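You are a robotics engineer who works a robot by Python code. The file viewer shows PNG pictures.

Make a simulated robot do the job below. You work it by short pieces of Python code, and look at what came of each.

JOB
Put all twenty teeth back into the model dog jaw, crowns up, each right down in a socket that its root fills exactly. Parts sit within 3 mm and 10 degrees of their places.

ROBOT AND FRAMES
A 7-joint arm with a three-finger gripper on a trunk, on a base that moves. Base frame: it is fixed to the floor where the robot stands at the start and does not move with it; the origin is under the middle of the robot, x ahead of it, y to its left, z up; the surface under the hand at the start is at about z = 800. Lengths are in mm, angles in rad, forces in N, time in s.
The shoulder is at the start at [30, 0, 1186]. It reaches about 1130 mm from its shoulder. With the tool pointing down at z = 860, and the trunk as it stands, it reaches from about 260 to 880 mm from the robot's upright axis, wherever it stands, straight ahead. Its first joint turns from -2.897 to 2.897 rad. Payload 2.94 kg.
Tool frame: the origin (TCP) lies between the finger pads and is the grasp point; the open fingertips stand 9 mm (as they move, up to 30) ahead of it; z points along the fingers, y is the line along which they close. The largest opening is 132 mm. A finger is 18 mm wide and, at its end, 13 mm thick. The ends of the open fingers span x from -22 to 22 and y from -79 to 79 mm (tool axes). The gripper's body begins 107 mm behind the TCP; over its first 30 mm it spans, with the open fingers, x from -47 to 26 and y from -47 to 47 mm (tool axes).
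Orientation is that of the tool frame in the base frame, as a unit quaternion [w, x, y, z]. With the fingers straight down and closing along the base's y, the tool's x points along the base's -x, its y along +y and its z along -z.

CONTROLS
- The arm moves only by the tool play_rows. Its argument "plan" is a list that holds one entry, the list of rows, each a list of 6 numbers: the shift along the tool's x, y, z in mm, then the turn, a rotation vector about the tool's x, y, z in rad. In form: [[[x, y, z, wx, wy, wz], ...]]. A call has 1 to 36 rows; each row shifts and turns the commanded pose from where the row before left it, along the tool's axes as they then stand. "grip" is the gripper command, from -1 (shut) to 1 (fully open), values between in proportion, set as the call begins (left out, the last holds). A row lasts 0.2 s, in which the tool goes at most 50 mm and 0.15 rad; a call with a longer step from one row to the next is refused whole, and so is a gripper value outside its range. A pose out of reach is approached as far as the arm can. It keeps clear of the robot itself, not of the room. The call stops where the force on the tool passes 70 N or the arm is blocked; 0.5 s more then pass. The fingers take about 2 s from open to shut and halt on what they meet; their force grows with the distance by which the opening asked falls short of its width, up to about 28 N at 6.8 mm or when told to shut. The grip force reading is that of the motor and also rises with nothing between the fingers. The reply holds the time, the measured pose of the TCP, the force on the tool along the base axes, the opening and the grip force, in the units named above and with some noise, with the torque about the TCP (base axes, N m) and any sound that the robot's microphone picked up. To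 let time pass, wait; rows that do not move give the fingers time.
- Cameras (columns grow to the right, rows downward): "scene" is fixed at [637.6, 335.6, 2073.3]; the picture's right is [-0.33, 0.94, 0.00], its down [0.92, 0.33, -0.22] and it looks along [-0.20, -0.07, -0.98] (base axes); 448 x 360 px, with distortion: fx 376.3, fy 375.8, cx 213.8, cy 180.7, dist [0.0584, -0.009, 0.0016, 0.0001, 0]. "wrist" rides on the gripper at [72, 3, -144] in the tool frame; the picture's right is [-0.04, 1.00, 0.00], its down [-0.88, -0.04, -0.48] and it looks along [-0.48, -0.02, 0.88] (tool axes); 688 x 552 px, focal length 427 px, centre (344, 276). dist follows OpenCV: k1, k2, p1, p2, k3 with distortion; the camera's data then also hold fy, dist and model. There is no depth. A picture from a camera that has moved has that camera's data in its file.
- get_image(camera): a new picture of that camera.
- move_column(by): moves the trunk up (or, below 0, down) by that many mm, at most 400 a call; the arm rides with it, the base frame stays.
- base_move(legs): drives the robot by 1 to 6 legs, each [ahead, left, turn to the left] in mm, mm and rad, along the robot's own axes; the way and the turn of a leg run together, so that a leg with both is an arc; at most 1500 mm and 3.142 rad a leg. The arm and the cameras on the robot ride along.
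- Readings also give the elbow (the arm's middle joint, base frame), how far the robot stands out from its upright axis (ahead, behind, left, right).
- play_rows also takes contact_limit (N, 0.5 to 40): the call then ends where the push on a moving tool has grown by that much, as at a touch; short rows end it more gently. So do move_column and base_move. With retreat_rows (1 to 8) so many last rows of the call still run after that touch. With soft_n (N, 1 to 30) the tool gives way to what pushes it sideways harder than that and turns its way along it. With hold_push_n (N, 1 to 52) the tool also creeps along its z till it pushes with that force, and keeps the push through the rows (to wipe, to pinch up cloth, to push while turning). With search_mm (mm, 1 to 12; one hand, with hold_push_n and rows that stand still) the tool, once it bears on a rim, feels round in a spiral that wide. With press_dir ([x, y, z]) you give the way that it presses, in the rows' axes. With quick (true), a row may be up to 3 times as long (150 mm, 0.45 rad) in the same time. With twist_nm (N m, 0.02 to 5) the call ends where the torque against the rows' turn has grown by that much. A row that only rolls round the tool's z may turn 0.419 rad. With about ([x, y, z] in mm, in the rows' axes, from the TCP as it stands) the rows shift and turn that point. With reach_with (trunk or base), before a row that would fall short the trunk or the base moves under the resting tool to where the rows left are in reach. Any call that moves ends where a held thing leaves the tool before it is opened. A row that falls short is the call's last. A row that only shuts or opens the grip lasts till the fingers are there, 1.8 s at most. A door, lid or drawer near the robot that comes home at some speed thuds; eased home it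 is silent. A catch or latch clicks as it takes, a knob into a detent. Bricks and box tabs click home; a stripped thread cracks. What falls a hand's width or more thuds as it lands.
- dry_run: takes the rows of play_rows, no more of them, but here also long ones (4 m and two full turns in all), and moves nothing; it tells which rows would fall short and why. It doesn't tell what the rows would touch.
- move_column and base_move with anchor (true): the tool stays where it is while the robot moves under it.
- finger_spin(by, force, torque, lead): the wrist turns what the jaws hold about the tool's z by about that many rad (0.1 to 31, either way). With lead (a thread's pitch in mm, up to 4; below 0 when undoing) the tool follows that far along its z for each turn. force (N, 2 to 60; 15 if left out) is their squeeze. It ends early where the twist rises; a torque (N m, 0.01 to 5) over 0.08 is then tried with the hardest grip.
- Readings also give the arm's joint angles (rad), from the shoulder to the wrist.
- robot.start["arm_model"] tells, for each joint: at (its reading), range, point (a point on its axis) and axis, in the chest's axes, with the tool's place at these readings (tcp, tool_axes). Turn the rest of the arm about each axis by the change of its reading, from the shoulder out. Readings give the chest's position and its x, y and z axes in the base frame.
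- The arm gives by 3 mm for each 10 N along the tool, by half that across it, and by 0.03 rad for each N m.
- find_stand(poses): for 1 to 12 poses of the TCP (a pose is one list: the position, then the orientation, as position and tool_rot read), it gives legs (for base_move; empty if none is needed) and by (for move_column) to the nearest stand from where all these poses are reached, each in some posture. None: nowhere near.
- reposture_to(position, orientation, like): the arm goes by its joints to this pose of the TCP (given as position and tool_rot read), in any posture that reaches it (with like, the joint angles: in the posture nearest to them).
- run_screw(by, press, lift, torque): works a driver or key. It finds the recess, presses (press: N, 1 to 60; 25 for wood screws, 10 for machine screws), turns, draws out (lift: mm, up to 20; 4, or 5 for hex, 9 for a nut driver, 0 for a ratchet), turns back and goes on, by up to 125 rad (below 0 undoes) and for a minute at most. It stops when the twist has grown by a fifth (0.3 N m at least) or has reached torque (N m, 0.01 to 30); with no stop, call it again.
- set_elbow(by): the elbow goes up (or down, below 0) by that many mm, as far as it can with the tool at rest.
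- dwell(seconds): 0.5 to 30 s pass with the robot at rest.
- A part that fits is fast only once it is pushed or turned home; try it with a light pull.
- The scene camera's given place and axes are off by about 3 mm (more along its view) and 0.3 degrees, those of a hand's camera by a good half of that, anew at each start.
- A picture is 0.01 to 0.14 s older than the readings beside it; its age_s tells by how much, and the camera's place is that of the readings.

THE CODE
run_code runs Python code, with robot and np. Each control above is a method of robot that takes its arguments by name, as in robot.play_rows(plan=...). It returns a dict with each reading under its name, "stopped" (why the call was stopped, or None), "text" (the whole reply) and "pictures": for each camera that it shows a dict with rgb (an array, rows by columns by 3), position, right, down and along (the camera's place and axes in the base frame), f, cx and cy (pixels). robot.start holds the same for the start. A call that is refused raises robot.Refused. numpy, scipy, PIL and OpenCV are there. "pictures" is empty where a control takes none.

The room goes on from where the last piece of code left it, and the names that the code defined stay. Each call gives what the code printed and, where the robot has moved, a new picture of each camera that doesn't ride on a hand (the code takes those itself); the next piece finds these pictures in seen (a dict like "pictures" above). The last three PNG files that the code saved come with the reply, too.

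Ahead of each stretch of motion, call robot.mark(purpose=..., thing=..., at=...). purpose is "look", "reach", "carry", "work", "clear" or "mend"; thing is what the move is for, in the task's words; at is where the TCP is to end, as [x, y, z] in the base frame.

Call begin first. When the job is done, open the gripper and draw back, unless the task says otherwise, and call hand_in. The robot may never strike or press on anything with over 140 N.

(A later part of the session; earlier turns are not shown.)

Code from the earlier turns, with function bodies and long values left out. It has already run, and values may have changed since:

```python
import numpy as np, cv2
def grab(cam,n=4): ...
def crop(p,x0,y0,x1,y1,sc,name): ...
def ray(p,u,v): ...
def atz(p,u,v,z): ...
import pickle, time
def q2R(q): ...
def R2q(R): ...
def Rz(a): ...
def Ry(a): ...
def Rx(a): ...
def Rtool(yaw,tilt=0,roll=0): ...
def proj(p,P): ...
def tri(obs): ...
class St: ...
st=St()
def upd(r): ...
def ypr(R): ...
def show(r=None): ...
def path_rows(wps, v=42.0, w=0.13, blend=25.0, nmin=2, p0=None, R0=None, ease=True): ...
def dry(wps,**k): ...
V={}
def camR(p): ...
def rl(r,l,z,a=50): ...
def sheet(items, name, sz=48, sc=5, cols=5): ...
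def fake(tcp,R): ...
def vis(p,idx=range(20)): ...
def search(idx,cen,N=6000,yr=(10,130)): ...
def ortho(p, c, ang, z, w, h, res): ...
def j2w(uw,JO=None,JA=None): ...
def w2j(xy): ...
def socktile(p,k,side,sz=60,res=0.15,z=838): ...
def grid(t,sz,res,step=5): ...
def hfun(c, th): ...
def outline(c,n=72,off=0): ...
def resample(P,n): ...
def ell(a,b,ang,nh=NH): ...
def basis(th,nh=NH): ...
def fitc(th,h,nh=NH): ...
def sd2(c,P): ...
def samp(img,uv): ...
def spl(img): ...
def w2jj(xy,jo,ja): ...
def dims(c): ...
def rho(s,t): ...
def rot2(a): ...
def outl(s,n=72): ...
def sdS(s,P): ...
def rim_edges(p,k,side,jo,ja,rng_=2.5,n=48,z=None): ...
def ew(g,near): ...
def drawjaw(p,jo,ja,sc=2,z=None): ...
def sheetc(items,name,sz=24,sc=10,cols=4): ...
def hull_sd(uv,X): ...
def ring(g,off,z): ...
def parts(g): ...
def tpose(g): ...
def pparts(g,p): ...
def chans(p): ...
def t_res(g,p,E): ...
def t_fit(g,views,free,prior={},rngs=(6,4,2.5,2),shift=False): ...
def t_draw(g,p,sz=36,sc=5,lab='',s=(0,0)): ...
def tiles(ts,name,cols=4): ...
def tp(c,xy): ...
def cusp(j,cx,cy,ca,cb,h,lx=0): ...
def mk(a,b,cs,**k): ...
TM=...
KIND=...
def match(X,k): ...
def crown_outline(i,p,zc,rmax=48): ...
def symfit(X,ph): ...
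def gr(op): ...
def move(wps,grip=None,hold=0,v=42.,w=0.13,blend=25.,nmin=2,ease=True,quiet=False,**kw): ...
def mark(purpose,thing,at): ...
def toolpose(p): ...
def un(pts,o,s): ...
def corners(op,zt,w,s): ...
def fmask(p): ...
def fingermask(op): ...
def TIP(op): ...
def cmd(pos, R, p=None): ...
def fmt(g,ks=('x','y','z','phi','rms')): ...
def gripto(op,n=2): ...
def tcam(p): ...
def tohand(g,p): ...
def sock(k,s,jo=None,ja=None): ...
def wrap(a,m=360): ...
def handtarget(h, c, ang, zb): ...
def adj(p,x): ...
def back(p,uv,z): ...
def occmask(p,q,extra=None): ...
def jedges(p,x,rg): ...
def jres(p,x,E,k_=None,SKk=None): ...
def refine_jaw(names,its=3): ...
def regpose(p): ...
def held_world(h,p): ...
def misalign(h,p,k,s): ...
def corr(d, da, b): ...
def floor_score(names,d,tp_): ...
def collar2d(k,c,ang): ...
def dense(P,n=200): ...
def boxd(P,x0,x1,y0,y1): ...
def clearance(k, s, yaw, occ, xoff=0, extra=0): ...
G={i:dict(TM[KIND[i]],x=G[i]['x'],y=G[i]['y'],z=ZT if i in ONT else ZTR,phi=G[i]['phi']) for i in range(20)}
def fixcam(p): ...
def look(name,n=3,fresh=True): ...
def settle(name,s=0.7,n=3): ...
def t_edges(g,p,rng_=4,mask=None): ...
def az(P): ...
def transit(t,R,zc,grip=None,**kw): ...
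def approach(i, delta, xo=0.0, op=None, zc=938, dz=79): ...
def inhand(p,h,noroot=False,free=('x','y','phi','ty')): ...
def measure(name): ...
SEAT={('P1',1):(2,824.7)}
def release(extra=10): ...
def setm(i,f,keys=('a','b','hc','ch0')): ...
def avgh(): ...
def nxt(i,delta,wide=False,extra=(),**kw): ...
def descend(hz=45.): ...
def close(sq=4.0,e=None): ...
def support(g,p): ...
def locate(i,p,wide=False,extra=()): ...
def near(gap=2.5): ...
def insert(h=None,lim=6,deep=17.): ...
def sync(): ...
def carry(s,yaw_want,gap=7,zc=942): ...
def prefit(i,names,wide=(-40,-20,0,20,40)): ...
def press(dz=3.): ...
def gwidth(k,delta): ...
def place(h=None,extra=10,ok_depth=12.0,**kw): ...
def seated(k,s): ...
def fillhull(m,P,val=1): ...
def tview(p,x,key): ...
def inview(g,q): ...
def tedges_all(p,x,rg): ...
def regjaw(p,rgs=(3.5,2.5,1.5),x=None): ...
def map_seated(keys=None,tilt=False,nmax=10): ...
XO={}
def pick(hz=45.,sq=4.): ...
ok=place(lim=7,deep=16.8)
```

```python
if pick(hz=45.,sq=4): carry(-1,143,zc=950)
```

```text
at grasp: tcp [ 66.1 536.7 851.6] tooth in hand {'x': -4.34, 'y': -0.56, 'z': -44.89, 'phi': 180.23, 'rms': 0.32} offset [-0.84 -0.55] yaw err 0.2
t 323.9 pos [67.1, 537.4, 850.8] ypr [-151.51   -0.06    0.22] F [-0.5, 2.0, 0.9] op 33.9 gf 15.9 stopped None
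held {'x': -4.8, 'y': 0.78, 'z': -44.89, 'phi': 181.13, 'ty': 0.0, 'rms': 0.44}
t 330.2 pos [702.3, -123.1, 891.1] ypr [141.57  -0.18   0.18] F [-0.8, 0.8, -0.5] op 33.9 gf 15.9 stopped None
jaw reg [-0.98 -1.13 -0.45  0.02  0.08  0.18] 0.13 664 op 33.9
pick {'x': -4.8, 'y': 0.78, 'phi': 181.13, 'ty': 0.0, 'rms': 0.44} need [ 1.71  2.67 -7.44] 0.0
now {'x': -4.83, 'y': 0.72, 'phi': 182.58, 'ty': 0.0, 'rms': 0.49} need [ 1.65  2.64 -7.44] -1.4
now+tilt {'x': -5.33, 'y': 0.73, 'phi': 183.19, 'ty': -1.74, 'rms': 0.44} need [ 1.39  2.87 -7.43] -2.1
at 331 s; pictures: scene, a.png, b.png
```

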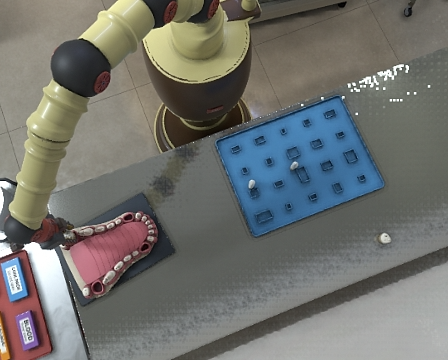

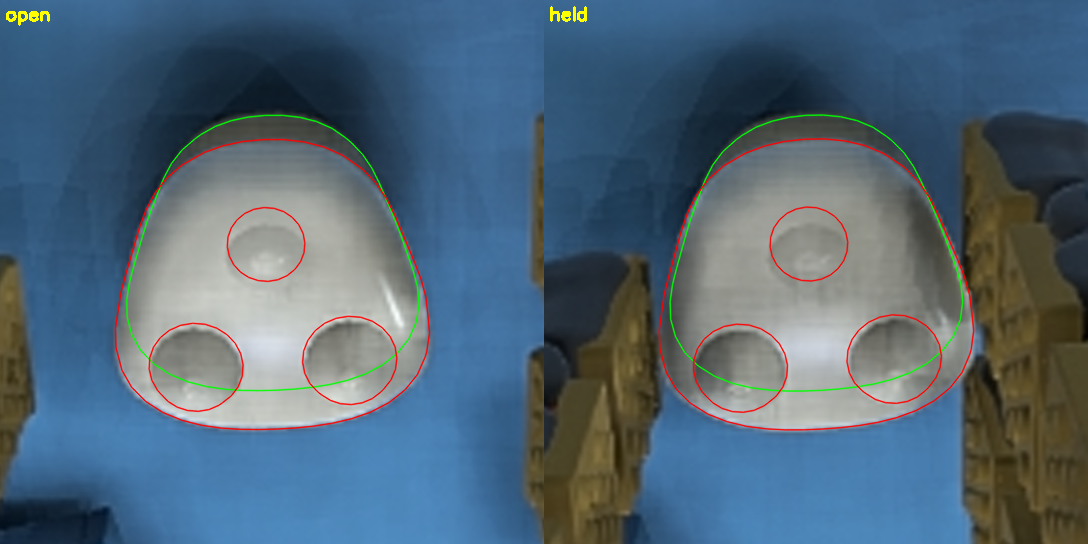

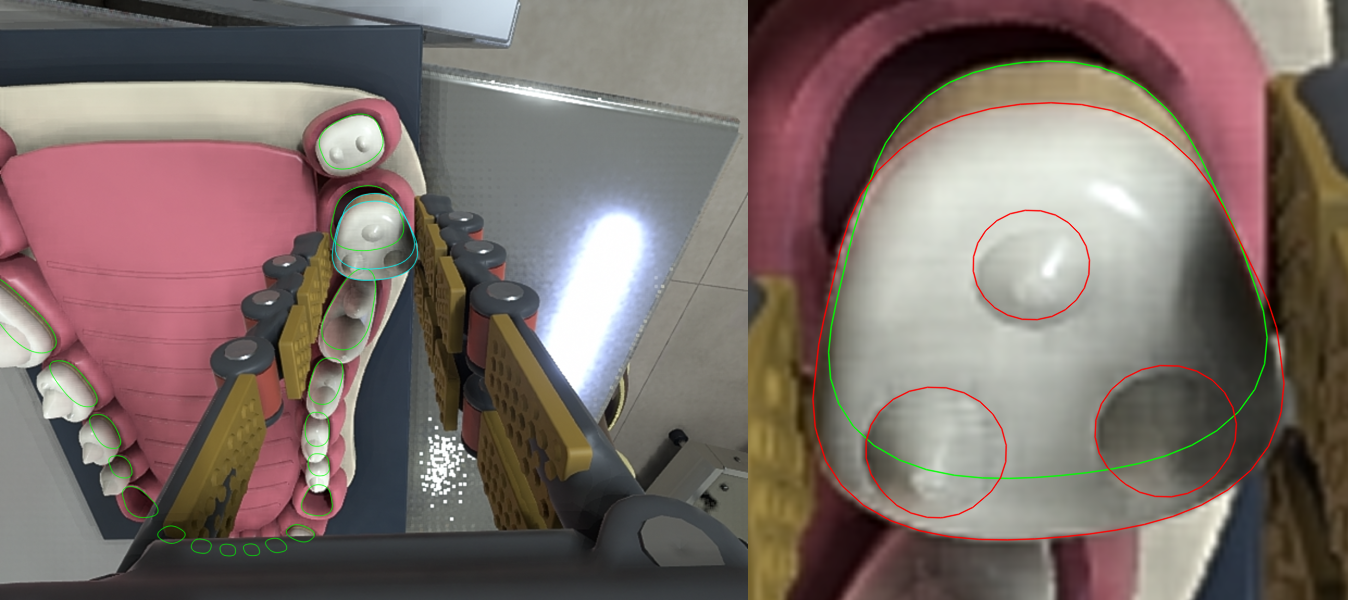

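```python
ok=place(lim=7,deep=16.8)
G[19].update(x=373.,y=832.,phi=-37.); prefit(19,['B','h9'],wide=(-10,0,10))
g=G[19]; c=np.array([g['x'],g['y']])+rot2(g['phi'])@[XO['M1'],0]; R=Rtool(g['phi'])
r=dry([(st.p+[0,0,75],st.R),(np.r_[(st.p[:2]+c)/2,945],Rtool(53)),(np.r_[c,945],R),(np.r_[c,846],R)],v=48,w=.15)
if ok and 'every row' in r['text']: nxt(19,0,xo=XO['M1'],wide=(-10,0,10),zc=945)
```

```text
insert: stopped in row 7: the force on the tool  F [-1.2, 1.1, 0.7] []
in: {'x': -4.82, 'y': 0.81, 'z': -44.89, 'phi': 182.45, 'rms': 0.49} off [-0.32  0.13 13.51] -0.8 op 33.9
t 335.0 pos [702.9, -120.4, 869.5] ypr [140.59   0.     0.  ] F [0.1, 0.2, 0.1] op 43.6 gf 0.0 stopped None
released: offset in hand axes [-0.36 -0.18] angle 0.3 rms 0.52
prefit 19 {'x': 373.82, 'y': 826.39, 'z': 801.6, 'phi': -37.79, 'rms': 0.41} 0.88
every row is in reach
t 341.6 pos [369.9, 825.2, 879.0] ypr [-37.92  -0.07  -0.22] F [-0.7, -0.2, -0.6] op 53.8 gf 0.2 stopped None
locate 19 M1 {'x': 372.84, 'y': 830.1, 'z': 801.6, 'phi': -38.15, 'rms': 0.44} support 0.8 free: {'x': 372.9, 'y': 830.08, 'phi': -38.25, 'a': 15.54, 'b': 16.8, 'hc': 10.66, 'ch0': 8.0, 'rms': 0.18}
at 342 s; pictures: scene, c.png, a.png
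```

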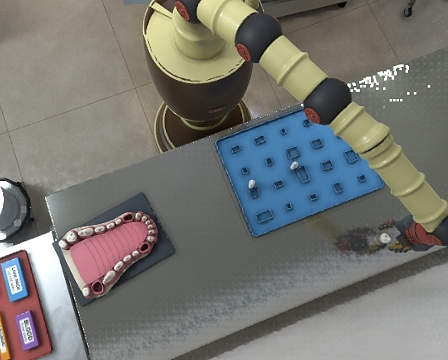

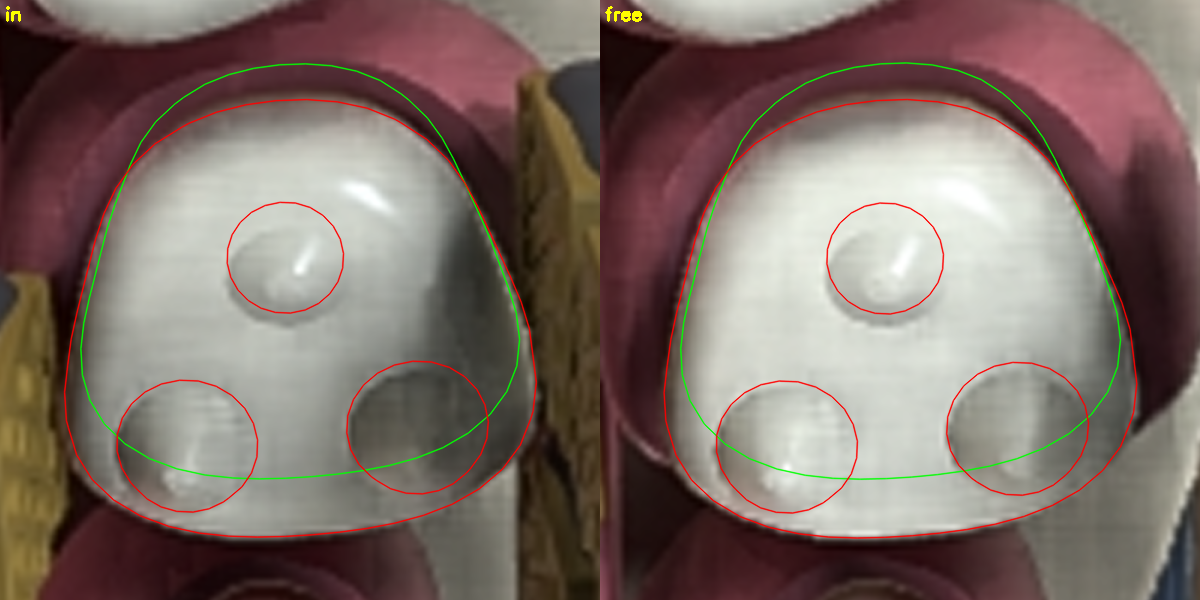

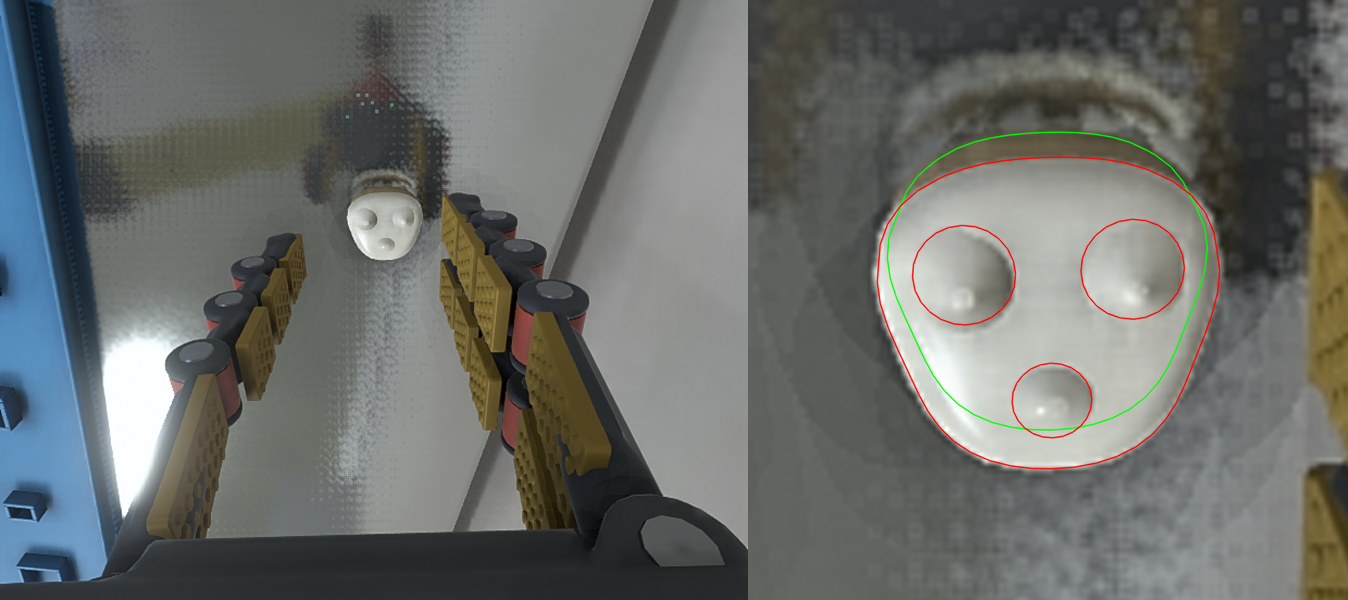

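```python
f10=t_fit(V and tohand(G[10],V['g10']),[tcam(V['g10'])],['x','y','phi','a','b'],rngs=(6,3,2)); print('tooth10 at grasp',fmt(f10,('z','a','b','rms')))
for n,i in(('h10',10),('h19',19)):
    f=t_fit(dict(G[i],a=f10['a'],b=f10['b']),[V[n]],['x','y','z','phi'],rngs=(4,3,2)); print(n,fmt(f),V[n]['tp'],V[n]['tcp'])
e=descend(46.)
f=t_fit(dict(st.h,a=f10['a'],b=f10['b']),[tcam(st.v)],['x','y','z','phi'],rngs=(4,3,2)); print('by size',fmt(f)); tiles([t_draw(f,tcam(st.v),sz=68,sc=5)],'a.png',1)
```

```text
tooth10 at grasp {'z': -44.77, 'a': 16.75, 'b': 16.02, 'rms': 0.75}
h10 {'x': 71.51, 'y': 539.68, 'z': 805.74, 'phi': 28.16, 'rms': 0.8} [ 69.59  537.083 885.213] [ 70.  537.  885.4]
h19 {'x': 374.47, 'y': 828.0, 'z': 794.77, 'phi': -32.52, 'rms': 0.73} [370.017 825.578 878.935] [370.  825.6 878.7]
at grasp: tcp [372.  834.7 846.5] tooth in hand {'x': 4.97, 'y': -2.83, 'z': -45.72, 'phi': 1.35, 'rms': 0.55} offset [ 1.47 -2.91] yaw err 1.3
by size {'x': 7.98, 'y': -3.73, 'z': -52.09, 'phi': 5.49, 'rms': 0.69}
at 344 s; pictures: scene, a.png
```

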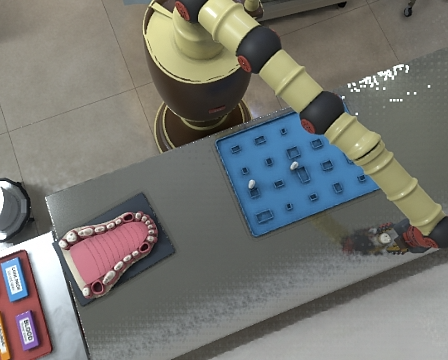

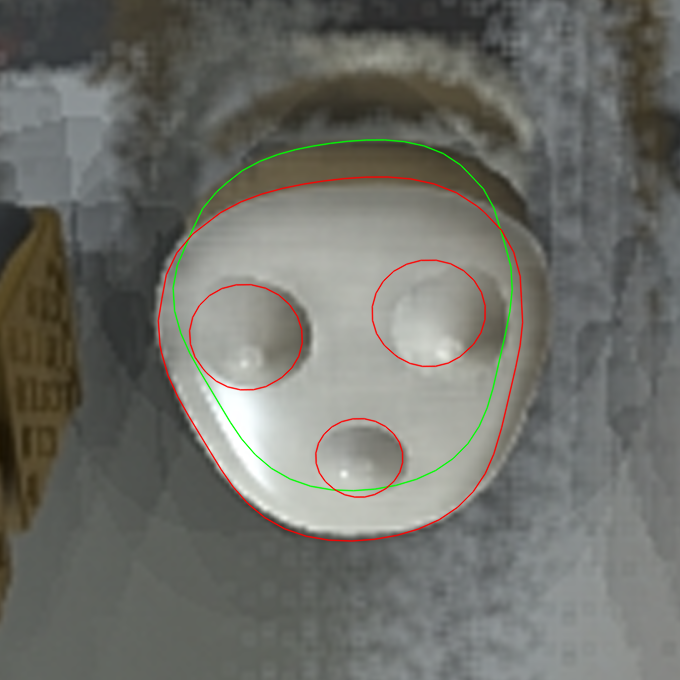

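```python
def cq(p): q=tcam(p); q['col']=True; q['noroot']=True; return q
f10=t_fit(dict(TM['M1'],x=-4.34,y=-.56,z=-44.89,phi=180.2),[cq(V['g10'])],['x','y','phi','a','b'],rngs=(3,2)); print('tooth10',fmt(f10,('x','y','z','a','b','rms')))
q=cq(V['g19']); h=dict(TM['M1'],x=4.9,y=-2.3,z=-45.7,phi=0.,a=f10['a'],b=f10['b'])
h1=t_fit(h,[q],['x','y','phi'],rngs=(6,4,2)); h2=t_fit(h1,[q],['x','y','z','phi'],rngs=(3,2)); h3=t_fit(h1,[q],['x','y','a','b','phi'],rngs=(3,2))
print(fmt(h1),fmt(h2),fmt(h3,('a','b','rms'))); tiles([t_draw(h1,q,sz=60,sc=5),t_draw(h2,q,sz=60,sc=5)],'a.png',2)
```

```text
tooth10 {'x': -4.33, 'y': -0.55, 'z': -44.89, 'a': 15.33, 'b': 16.45, 'rms': 0.33}
{'x': 4.96, 'y': -2.71, 'z': -45.7, 'phi': 0.66, 'rms': 0.68} {'x': 3.77, 'y': -2.5, 'z': -42.91, 'phi': 0.2, 'rms': 0.37} {'a': 15.52, 'b': 16.86, 'rms': 0.33}
at 344 s; pictures: a.png
```

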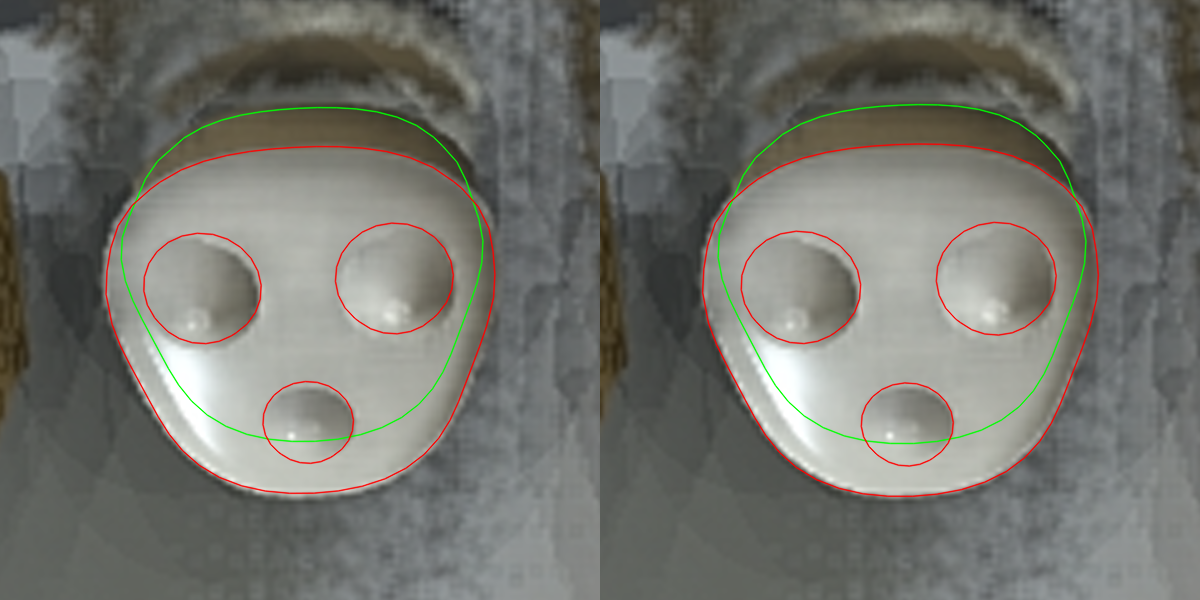

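```python
w=gwidth('M1',0); r=robot.play_rows(plan=[[[-.8,-2.4,-1.,0,0,0]]+[[0.]*6]*4],grip=gr(w-3.5)); upd(r); st.p=st.p+st.R@np.array([-.8,-2.4,-1.]); show()
time.sleep(.4); p=look('c19'); q=cq(p); h=dict(h1,x=3.8,y=0.5,z=-45.)
h=t_fit(h,[q],['x','y','phi'],rngs=(6,4,3,2)); h2=t_fit(h,[q],['x','y','z','phi'],rngs=(3,2)); print(fmt(h),fmt(h2)); st.h=h; tiles([t_draw(h,q,sz=60,sc=5)],'a.png',1)
if 31<st.r['opening']<36 and st.r['grasp_force']>5 and h['rms']<.8: carry(1,-44,zc=948)
```

```text
t 345.4 pos [370.7, 831.6, 849.4] ypr [-38.28  -0.11  -0.32] F [-0.3, -0.5, 1.8] op 35.6 gf 21.3 stopped None
{'x': 3.19, 'y': -0.03, 'z': -45.0, 'phi': 1.59, 'rms': 0.42} {'x': 3.1, 'y': -0.02, 'z': -44.79, 'phi': 1.55, 'rms': 0.42}
t 351.9 pos [823.4, 15.0, 889.0] ypr [-44.67  -0.3   -0.12] F [-0.3, 0.2, -0.3] op 35.6 gf 21.6 stopped None
jaw reg [-1.3  -0.91  0.26 -0.41  0.1   0.03] 0.18 467 op 35.6
pick {'x': 3.19, 'y': -0.03, 'phi': 1.59, 'rms': 0.42} need [-1.35  0.66 -6.69] -0.5
now {'x': 3.12, 'y': -0.12, 'phi': 2.58, 'ty': 0.0, 'rms': 0.51} need [-1.24  0.67 -6.69] -1.5
now+tilt {'x': 2.72, 'y': -0.13, 'phi': 2.14, 'ty': 1.52, 'rms': 0.48} need [-1.04  0.49 -6.68] -1.1
at 353 s; pictures: scene, a.png, b.png
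```

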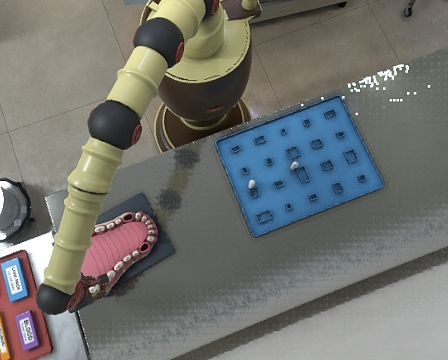

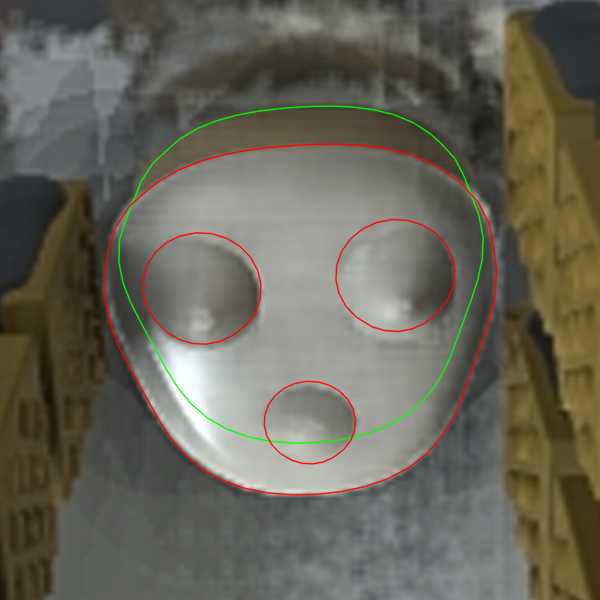

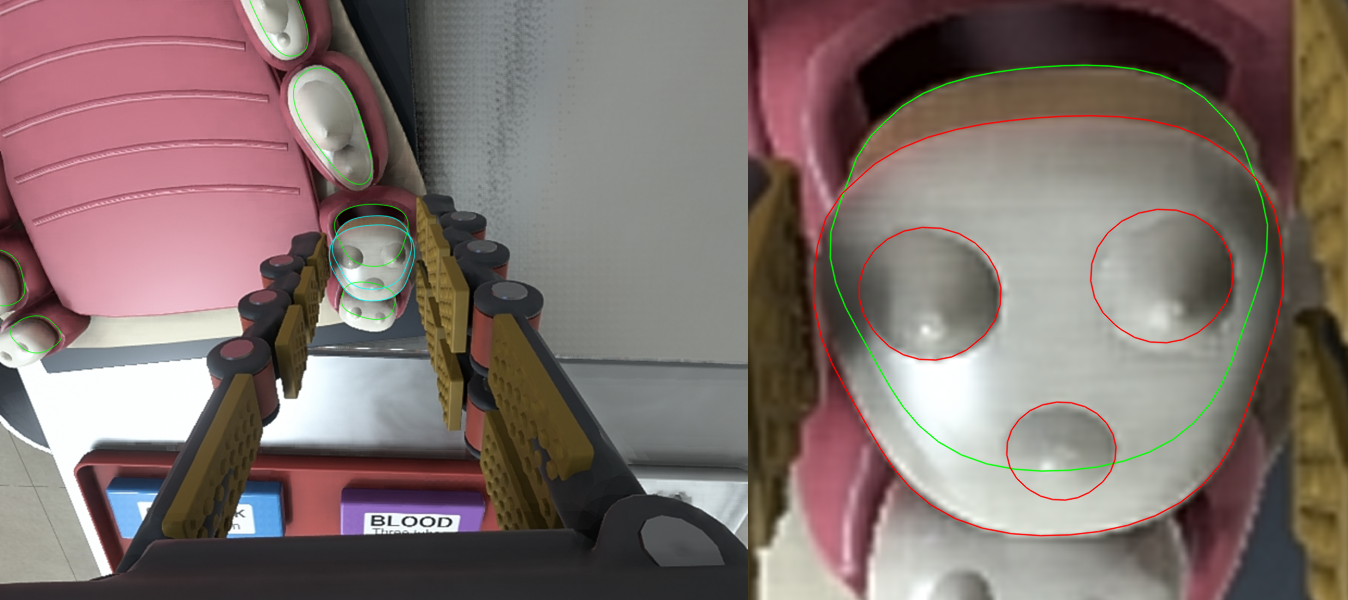

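```python
ok=place(lim=7,deep=16.8)
if ok: nxt(6,0,xo=XO['C'],wide=(-8,0,8),zc=972)
```

```text
insert: stopped in row 6: the force on the tool  F [0.1, -0.7, 1.5] []
in: {'x': 3.22, 'y': 0.03, 'z': -45.0, 'phi': 0.39, 'rms': 0.53} off [ 0.55  0.02 12.36] 2.0 op 35.6
t 356.2 pos [821.7, 16.0, 870.1] ypr [-45.8    0.08  -0.41] F [0.1, 0.3, -0.7] op 45.6 gf 0.1 stopped None
released: offset in hand axes [-0.11 -0.43] angle 0.8 rms 0.64
t 361.2 pos [343.5, 368.0, 885.4] ypr [ 0.92  0.   -0.23] F [0.3, 0.6, -0.1] op 45.6 gf 0.1 stopped None
locate 6 C {'x': 345.99, 'y': 368.47, 'z': 807.0, 'phi': 0.38, 'rms': 0.41} support 0.84 free: {'x': 346.42, 'y': 368.44, 'phi': 0.7, 'a': 15.85, 'b': 10.2, 'hc': 10.0, 'ch0': 48.7, 'rms': 0.33}
at 362 s; pictures: scene, c.png, a.png
```

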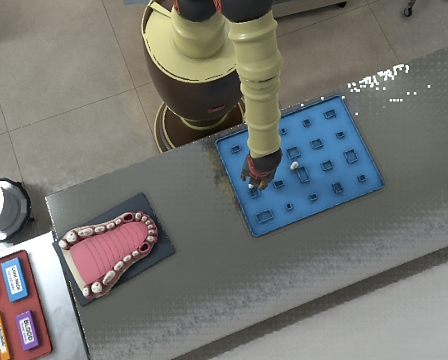

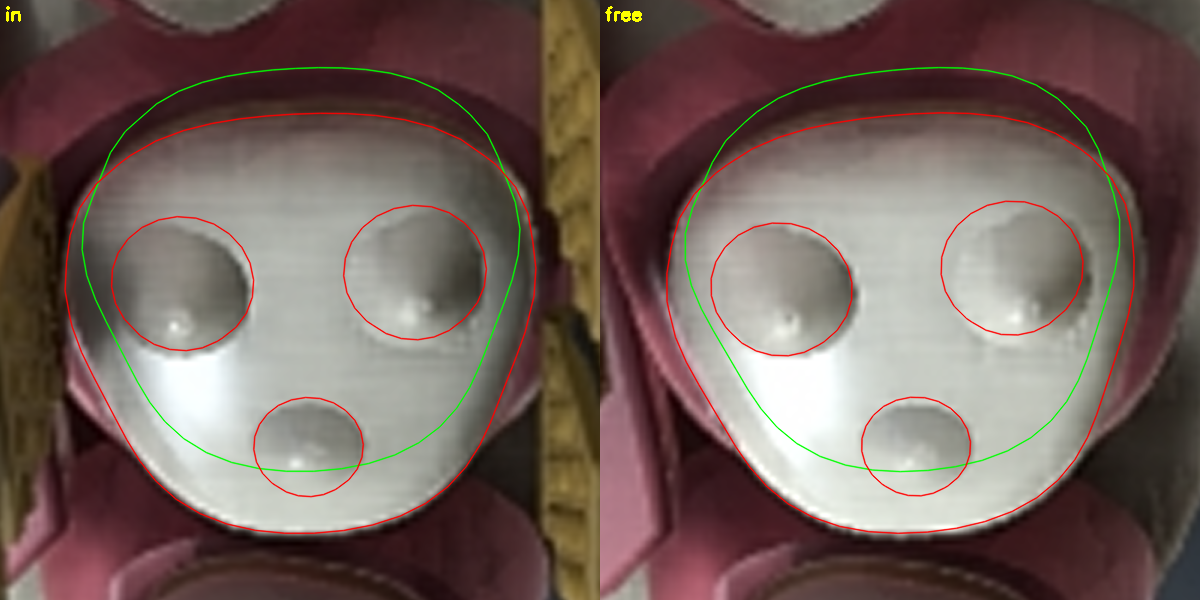

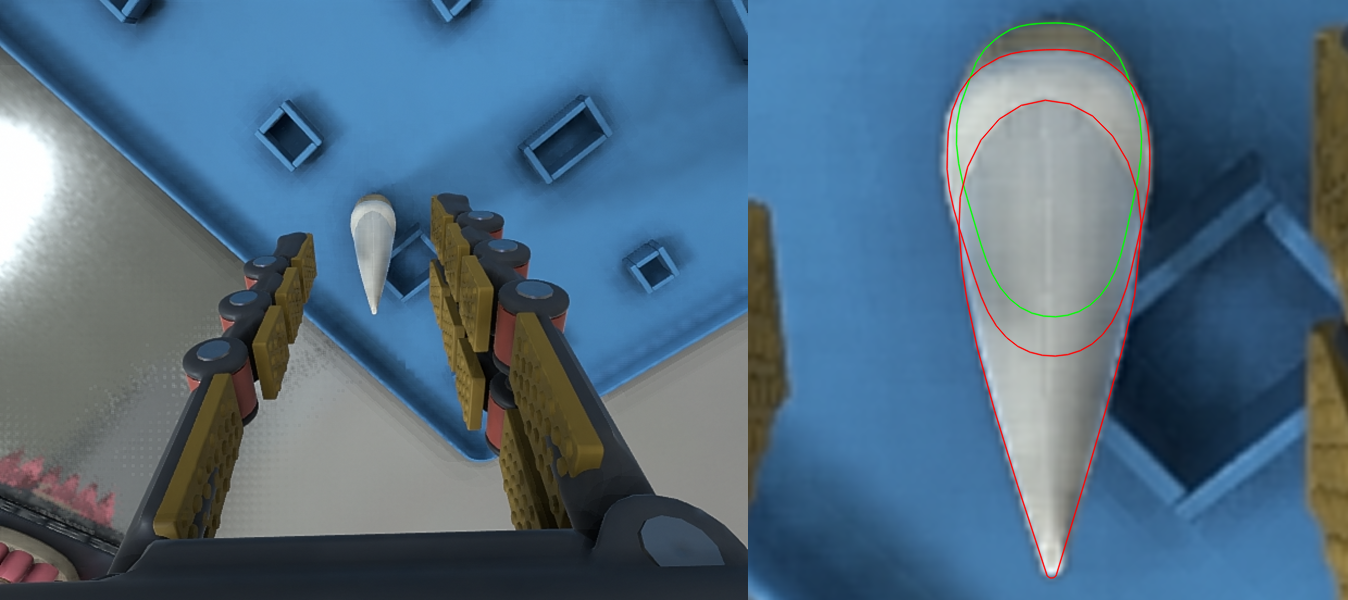

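```python
vs=[V[n] for n in('h6','h5','g5','h12','g12','h8')]; fr=['x','y','phi','a','b','cx0','ca0','cb0','ch0','lx0','ex']
g=t_fit(G[6],vs,fr,dict(cx0=1,ca0=1,cb0=1,ch0=2,lx0=2,ex=.2),rngs=(6,4,2),shift=2.); print({k:round(float(g[k]),2) for k in fr+['rms']})
u={k:g[k] for k in fr[3:]}; TM['C'].update(u); G[4].update(u); G[6].update(u); G[6],_=locate(6,V['h6'])
def pick(hz=45.,sq=4.):
    e=descend(hz); ts=[t_draw(st.h,tcam(st.v),sz=85,sc=4,lab='open')]; ok=np.abs(e).max()<3 and st.h['rms']<.8
    if ok:
        close(sq,e); ts.append(t_draw(st.h,tcam(st.v),sz=85,sc=4,lab='held')); w=gwidth(KIND[st.i],st.delta); ok=-2<st.r['opening']-w<3.5 and st.r['grasp_force']>5
    tiles(ts,'a.png',2); return ok
if pick(hz=45.,sq=3.5): carry(1,-31,zc=955)
```

```text
{'x': 345.42, 'y': 367.94, 'phi': 0.65, 'a': 15.55, 'b': 10.12, 'cx0': 0.96, 'ca0': 12.39, 'cb0': 8.33, 'ch0': 48.22, 'lx0': 11.44, 'ex': 1.49, 'rms': 0.41}
locate 6 C {'x': 346.23, 'y': 368.43, 'z': 807.0, 'phi': 0.57, 'rms': 0.37} support 0.88 free: {'x': 346.41, 'y': 368.44, 'phi': 0.79, 'a': 15.87, 'b': 10.13, 'hc': 11.12, 'ch0': 48.7, 'rms': 0.32}
at grasp: tcp [341.7 366.7 852.3] tooth in hand {'x': 4.21, 'y': -0.26, 'z': -45.13, 'phi': -0.85, 'rms': 0.34} offset [ 0.51 -0.2 ] yaw err -0.8
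t 365.8 pos [340.5, 367.6, 853.5] ypr [0.46 0.11 0.  ] F [-1.0, 0.4, 0.4] op 20.4 gf 13.2 stopped None
held {'x': 5.19, 'y': 0.37, 'z': -45.13, 'phi': -1.9, 'ty': 0.0, 'rms': 0.41}
t 370.0 pos [658.9, 108.5, 887.9] ypr [-28.71  -0.03  -0.11] F [0.0, 0.7, -0.3] op 20.4 gf 13.0 stopped None
jaw reg [-0.72 -0.81  0.34  0.12 -0.17  0.11] 0.18 1106 op 20.4
pick {'x': 5.19, 'y': 0.37, 'phi': -1.9, 'ty': 0.0, 'rms': 0.41} need [-1.36 -0.82 -5.34] -0.5
now {'x': 5.08, 'y': 0.41, 'phi': -2.27, 'ty': 0.0, 'rms': 0.57} need [-1.28 -0.9  -5.34] -0.1
now+tilt {'x': 4.91, 'y': 0.4, 'phi': -2.13, 'ty': 0.56, 'rms': 0.57} need [-1.17 -0.95 -5.34] -0.2
at 371 s; pictures: scene, a.png, b.png
```

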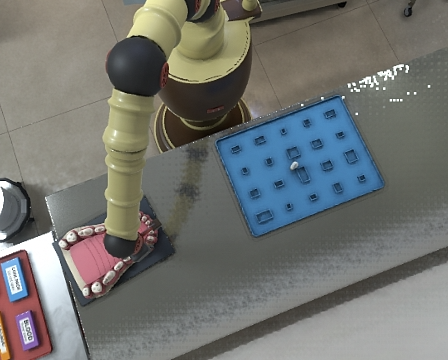

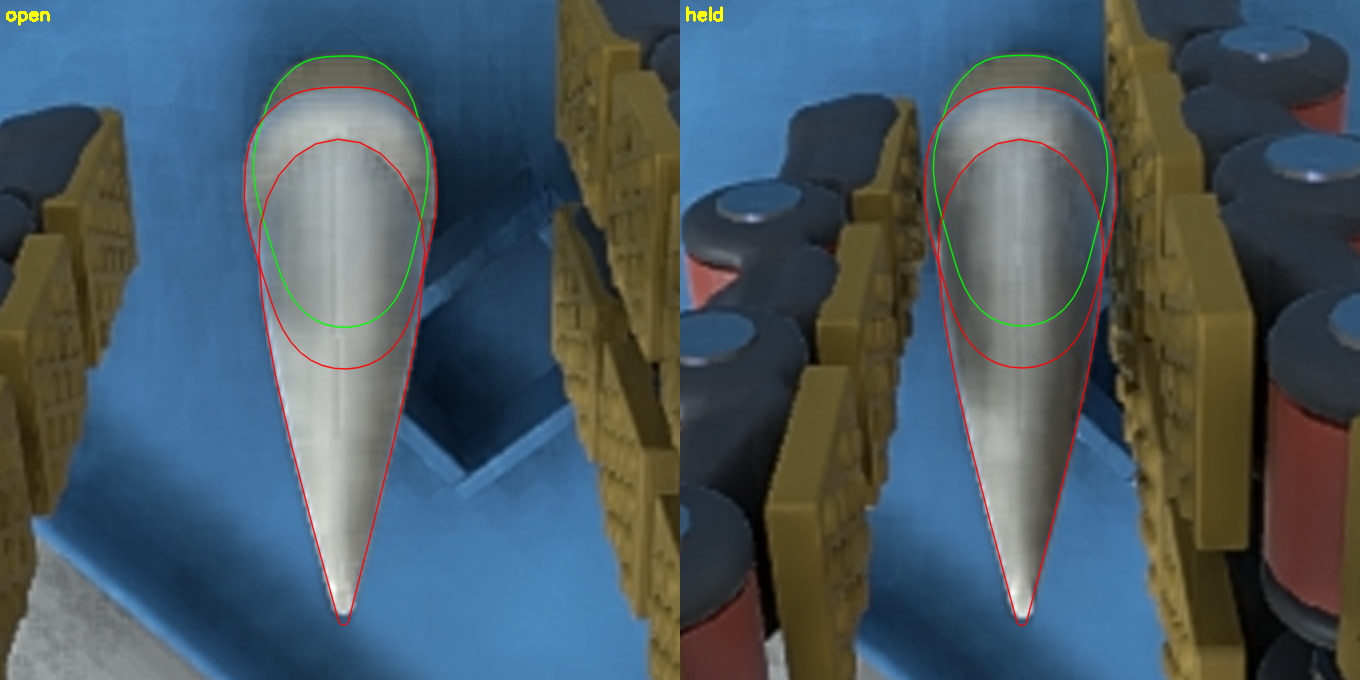

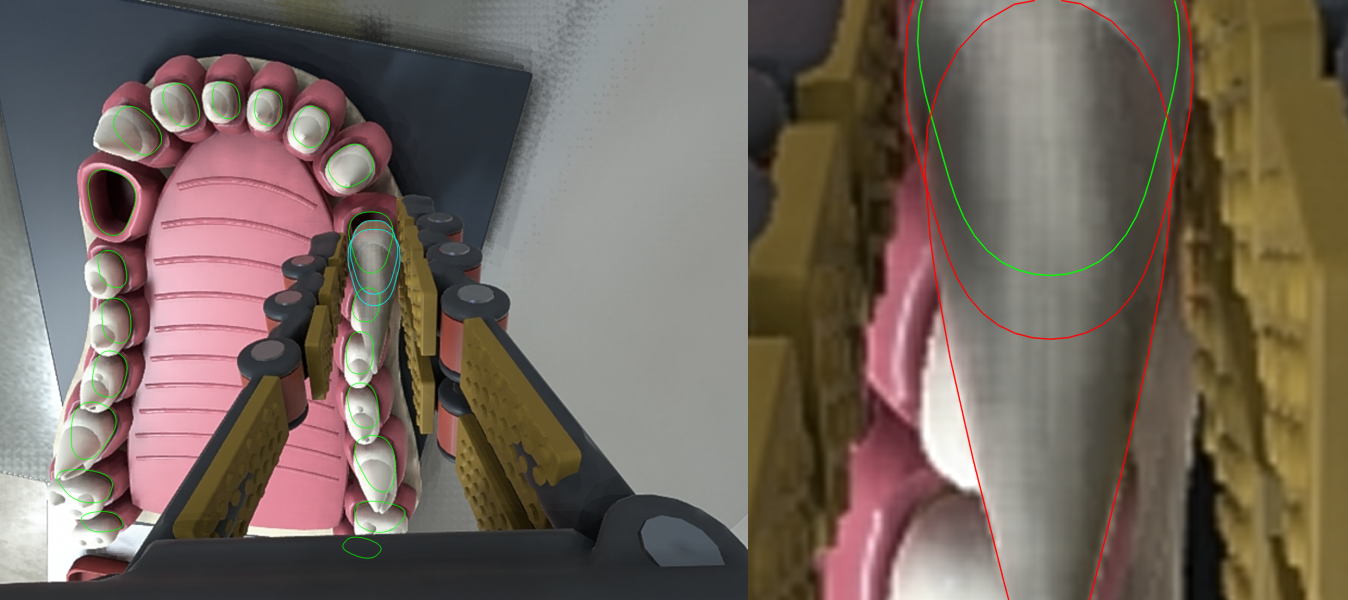

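```python
def insert_big(**k):
    ok=place(**k); return ok
ok=place(lim=7,deep=16.8,extra=12)
crop(V['r6'],270,150,430,400,4,'b.png')
if ok: nxt(4,180,xo=XO['C'],wide=(-8,0,8),zc=985)
```

```text
insert: stopped in row 6: the force on the tool  F [0.2, 0.2, 0.6] []
in: {'x': 5.23, 'y': 0.4, 'z': -45.13, 'phi': -1.05, 'rms': 0.54} off [-0.46  0.34 13.21] -0.8 op 20.4
t 373.8 pos [656.8, 106.8, 868.2] ypr [-29.18   0.11  -0.03] F [0.5, 0.5, -0.4] op 32.7 gf 0.1 stopped None
released: offset in hand axes [ 0.17 -0.47] angle 1.0 rms 0.5
t 380.9 pos [233.7, 486.6, 885.6] ypr [156.82  -0.11   0.02] F [-0.3, -0.2, 0.8] op 40.6 gf 0.1 stopped None
locate 4 C {'x': 237.01, 'y': 483.6, 'z': 807.0, 'phi': -23.9, 'rms': 0.32} support 0.91 free: {'x': 237.09, 'y': 483.56, 'phi': -23.82, 'a': 15.52, 'b': 10.05, 'hc': 11.14, 'ch0': 48.59, 'rms': 0.3}
at 382 s; pictures: scene, c.png, b.png, a.png
```

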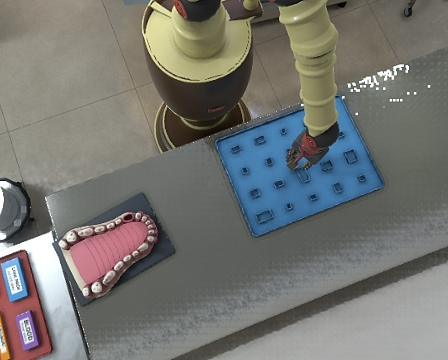

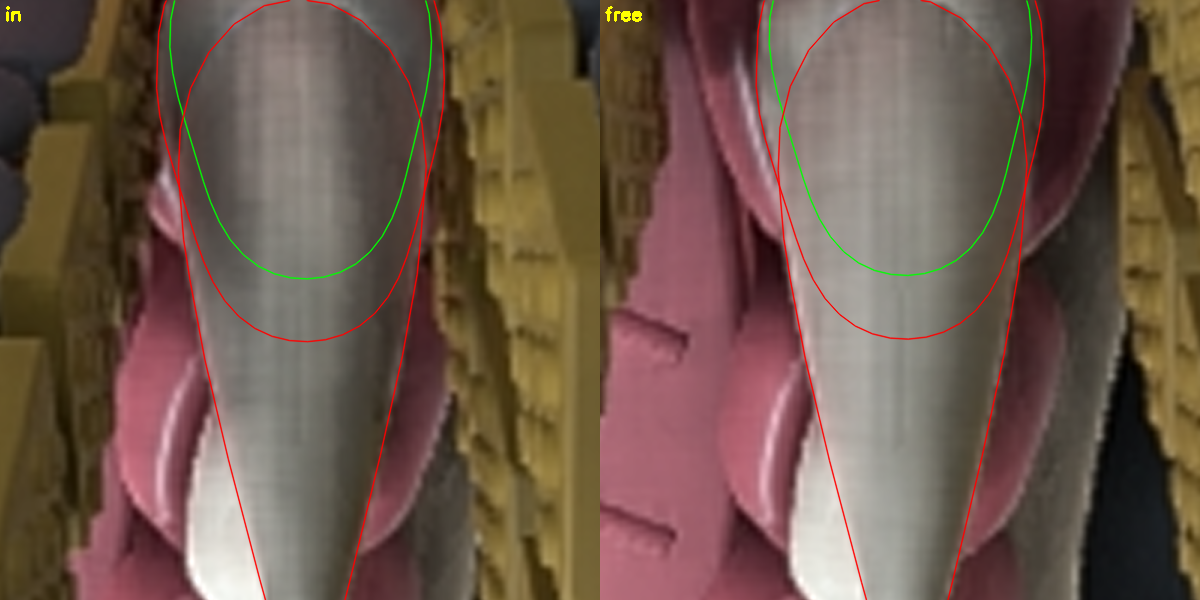

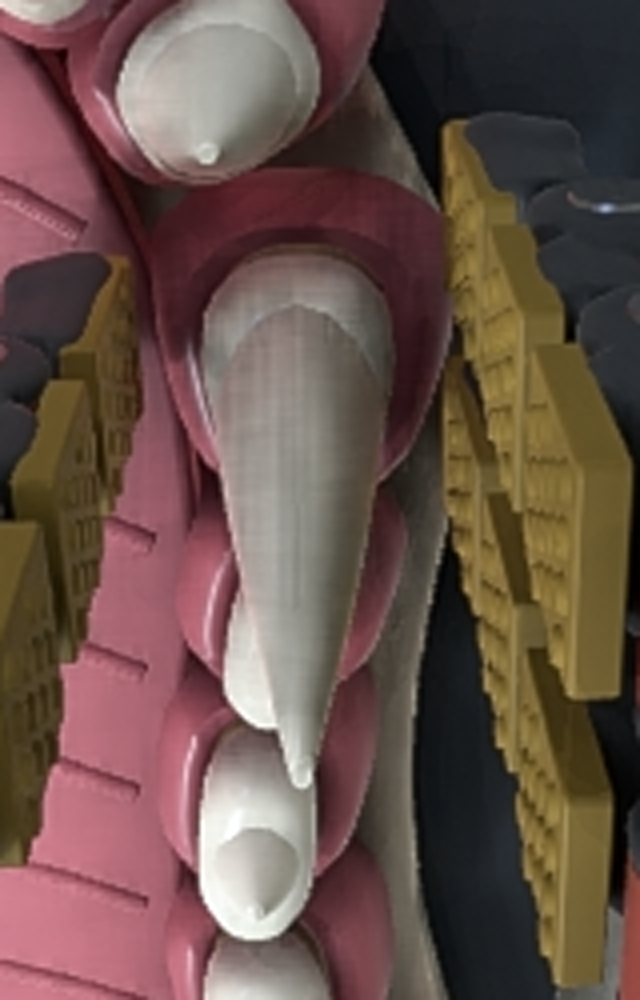

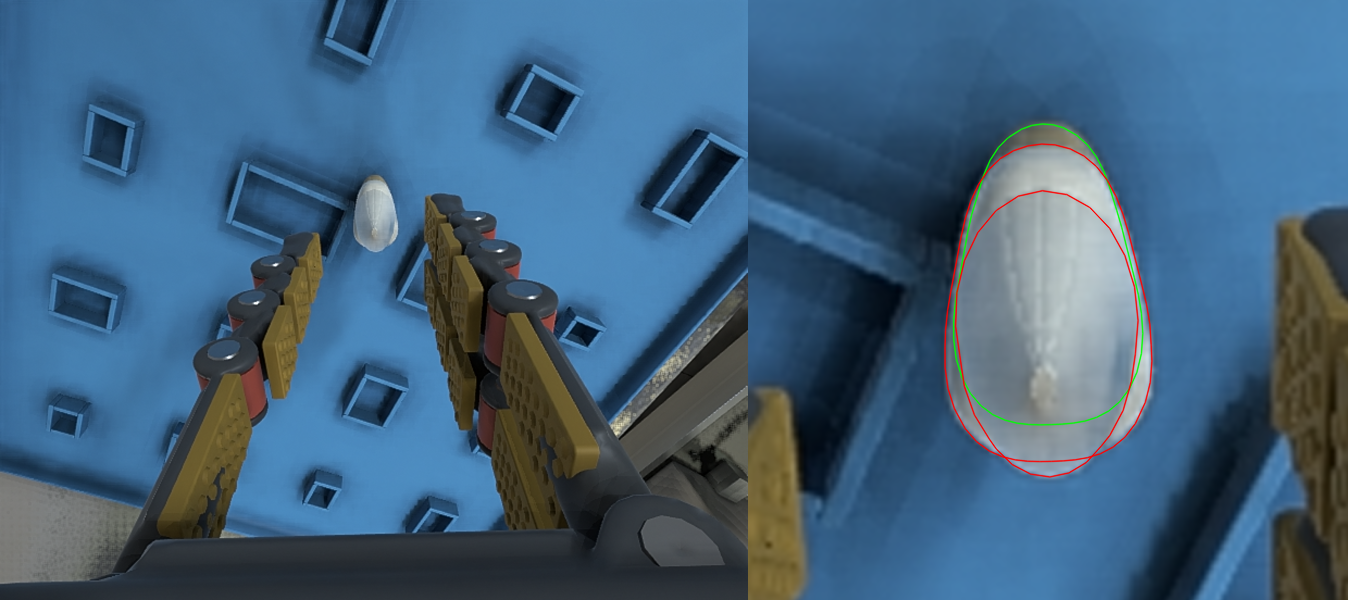

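```python
map_seated([('M1',1),('M1',-1),('P4',1),('P4',-1),('I3',1),('I3',-1),('I2',1),('M2',1),('M2',-1),('P3',-1)])
if pick(hz=45.,sq=3.5): carry(-1,130,zc=968)
```

```text
('M1', 1) 1 dxy [-0.62  0.16] z 825.67 ang 0.4 ch 8.0 tilt 0.0 0.0 rms 0.62
('M1', -1) 1 dxy [ 0.51 -0.21] z 825.02 ang 0.1 ch 8.0 tilt 0.0 0.0 rms 0.5
('P4', 1) 6 dxy [-0.23  0.22] z 824.97 ang 0.3 ch 24.4 tilt 0.0 0.0 rms 0.35
('P4', -1) 7 dxy [-0.04  0.41] z 823.44 ang 0.7 ch 25.1 tilt 0.0 0.0 rms 0.64
('I3', 1) 4 dxy [-0.09  0.37] z 824.84 ang 0.4 ch 19.7 tilt 0.0 0.0 rms 0.4
('I3', -1) 4 dxy [-0.35  0.03] z 824.89 ang 0.1 ch 19.7 tilt 0.0 0.0 rms 0.47
('I2', 1) 6 dxy [-0.22 -0.28] z 824.81 ang 1.3 ch 12.9 tilt 0.0 0.0 rms 0.31
('M2', 1) 5 dxy [-0.23 -0.1 ] z 824.91 ang -0.4 ch 4.0 tilt 0.0 0.0 rms 0.56
('M2', -1) 6 dxy [-0.06  0.28] z 824.78 ang -0.8 ch 4.0 tilt 0.0 0.0 rms 0.47
('P3', -1) 10 dxy [ 0.09 -0.53] z 825.1 ang 0.8 ch 11.0 tilt 0.0 0.0 rms 0.38
at grasp: tcp [233.4 485.5 851.9] tooth in hand {'x': -3.52, 'y': -0.41, 'z': -44.97, 'phi': -180.2, 'rms': 0.34} offset [ 0.18 -0.42] yaw err -0.2
t 384.8 pos [233.4, 485.8, 852.2] ypr [156.35   0.02   0.11] F [0.3, -0.4, 2.2] op 20.5 gf 11.4 stopped None
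held {'x': -4.96, 'y': 0.24, 'z': -44.97, 'phi': -174.35, 'ty': 0.0, 'rms': 0.45}
t 389.8 pos [585.9, 24.3, 890.1] ypr [124.56   0.     0.  ] F [0.6, 0.5, -0.9] op 20.5 gf 10.8 stopped None
jaw reg [-0.57 -1.11 -0.29  0.01  0.1   0.08] 0.14 586 op 20.5
pick {'x': -4.96, 'y': 0.24, 'phi': -174.35, 'ty': 0.0, 'rms': 0.45} need [ 0.73  0.57 -6.21] -0.0
now {'x': -5.02, 'y': 0.17, 'phi': -175.33, 'ty': 0.0, 'rms': 0.47} need [ 0.64  0.58 -6.21] 1.0
now+tilt {'x': -5.03, 'y': 0.17, 'phi': -175.35, 'ty': -0.02, 'rms': 0.48} need [ 0.64  0.58 -6.21] 1.0
at 390 s; pictures: scene, a.png, b.png
```

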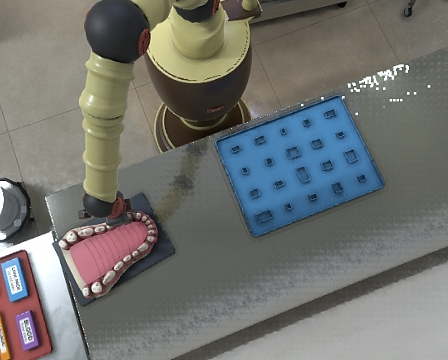

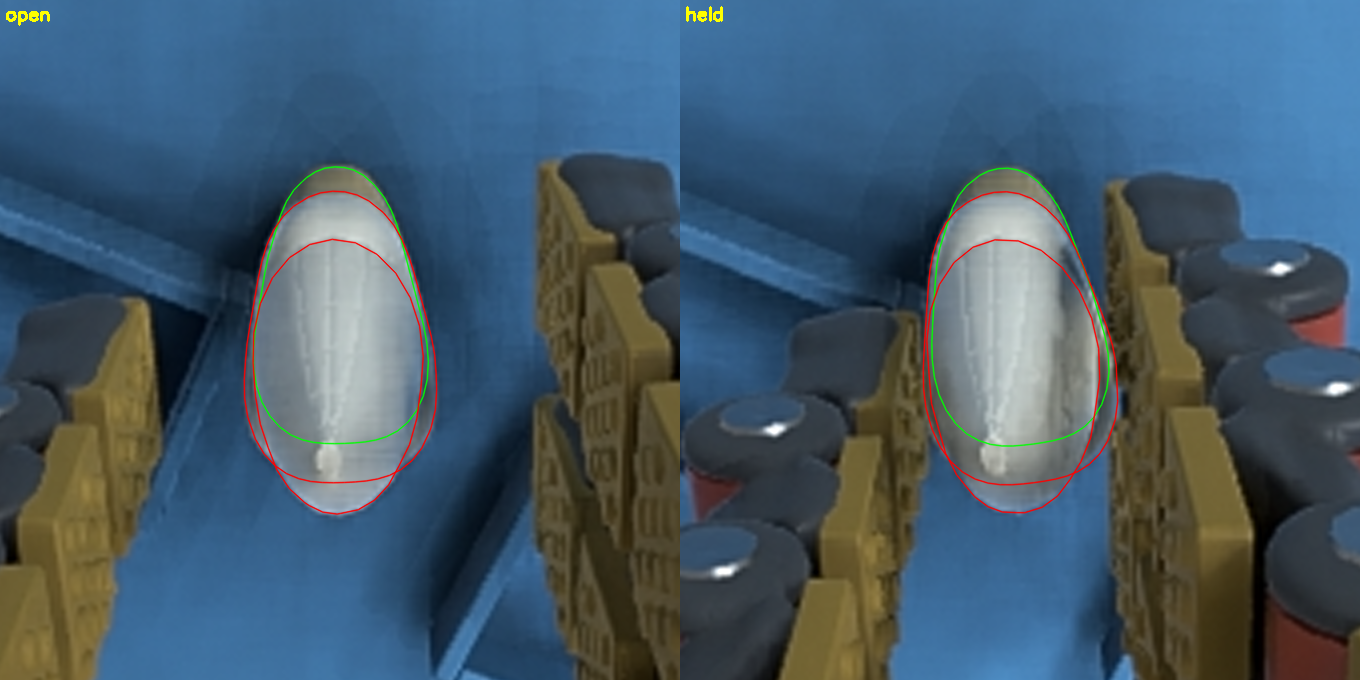

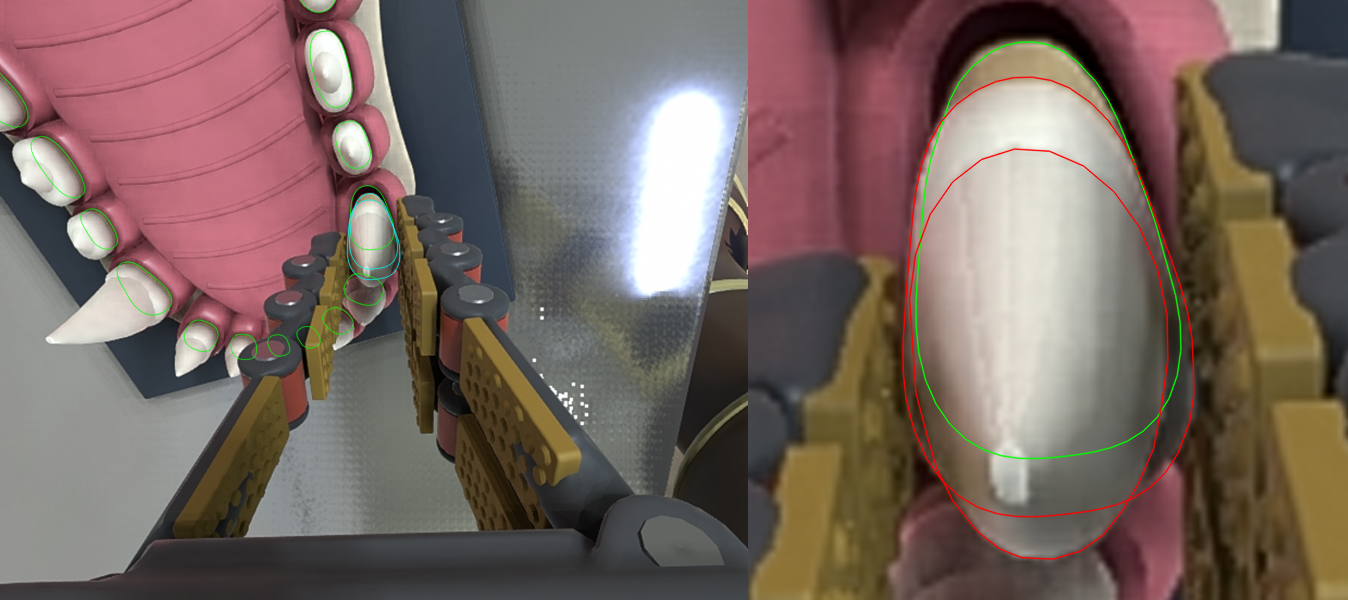

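```python
ok=place(lim=7,deep=16.8,extra=12); crop(V['r4'],270,140,430,320,5,'b.png');
```

```text
insert: stopped in row 6: the force on the tool  F [0.6, -0.1, 0.3] []
in: {'x': -4.82, 'y': 0.17, 'z': -44.97, 'phi': -175.37, 'rms': 0.42} off [-0.02 -0.19 12.82] 0.5 op 20.4
t 393.3 pos [587.4, 24.1, 870.0] ypr [124.97  -0.15   0.21] F [0.5, -0.6, -0.1] op 32.4 gf 0.1 stopped None
released: offset in hand axes [ 0.11 -0.14] angle -0.7 rms 0.34
at 393 s; pictures: scene, c.png, b.png
```

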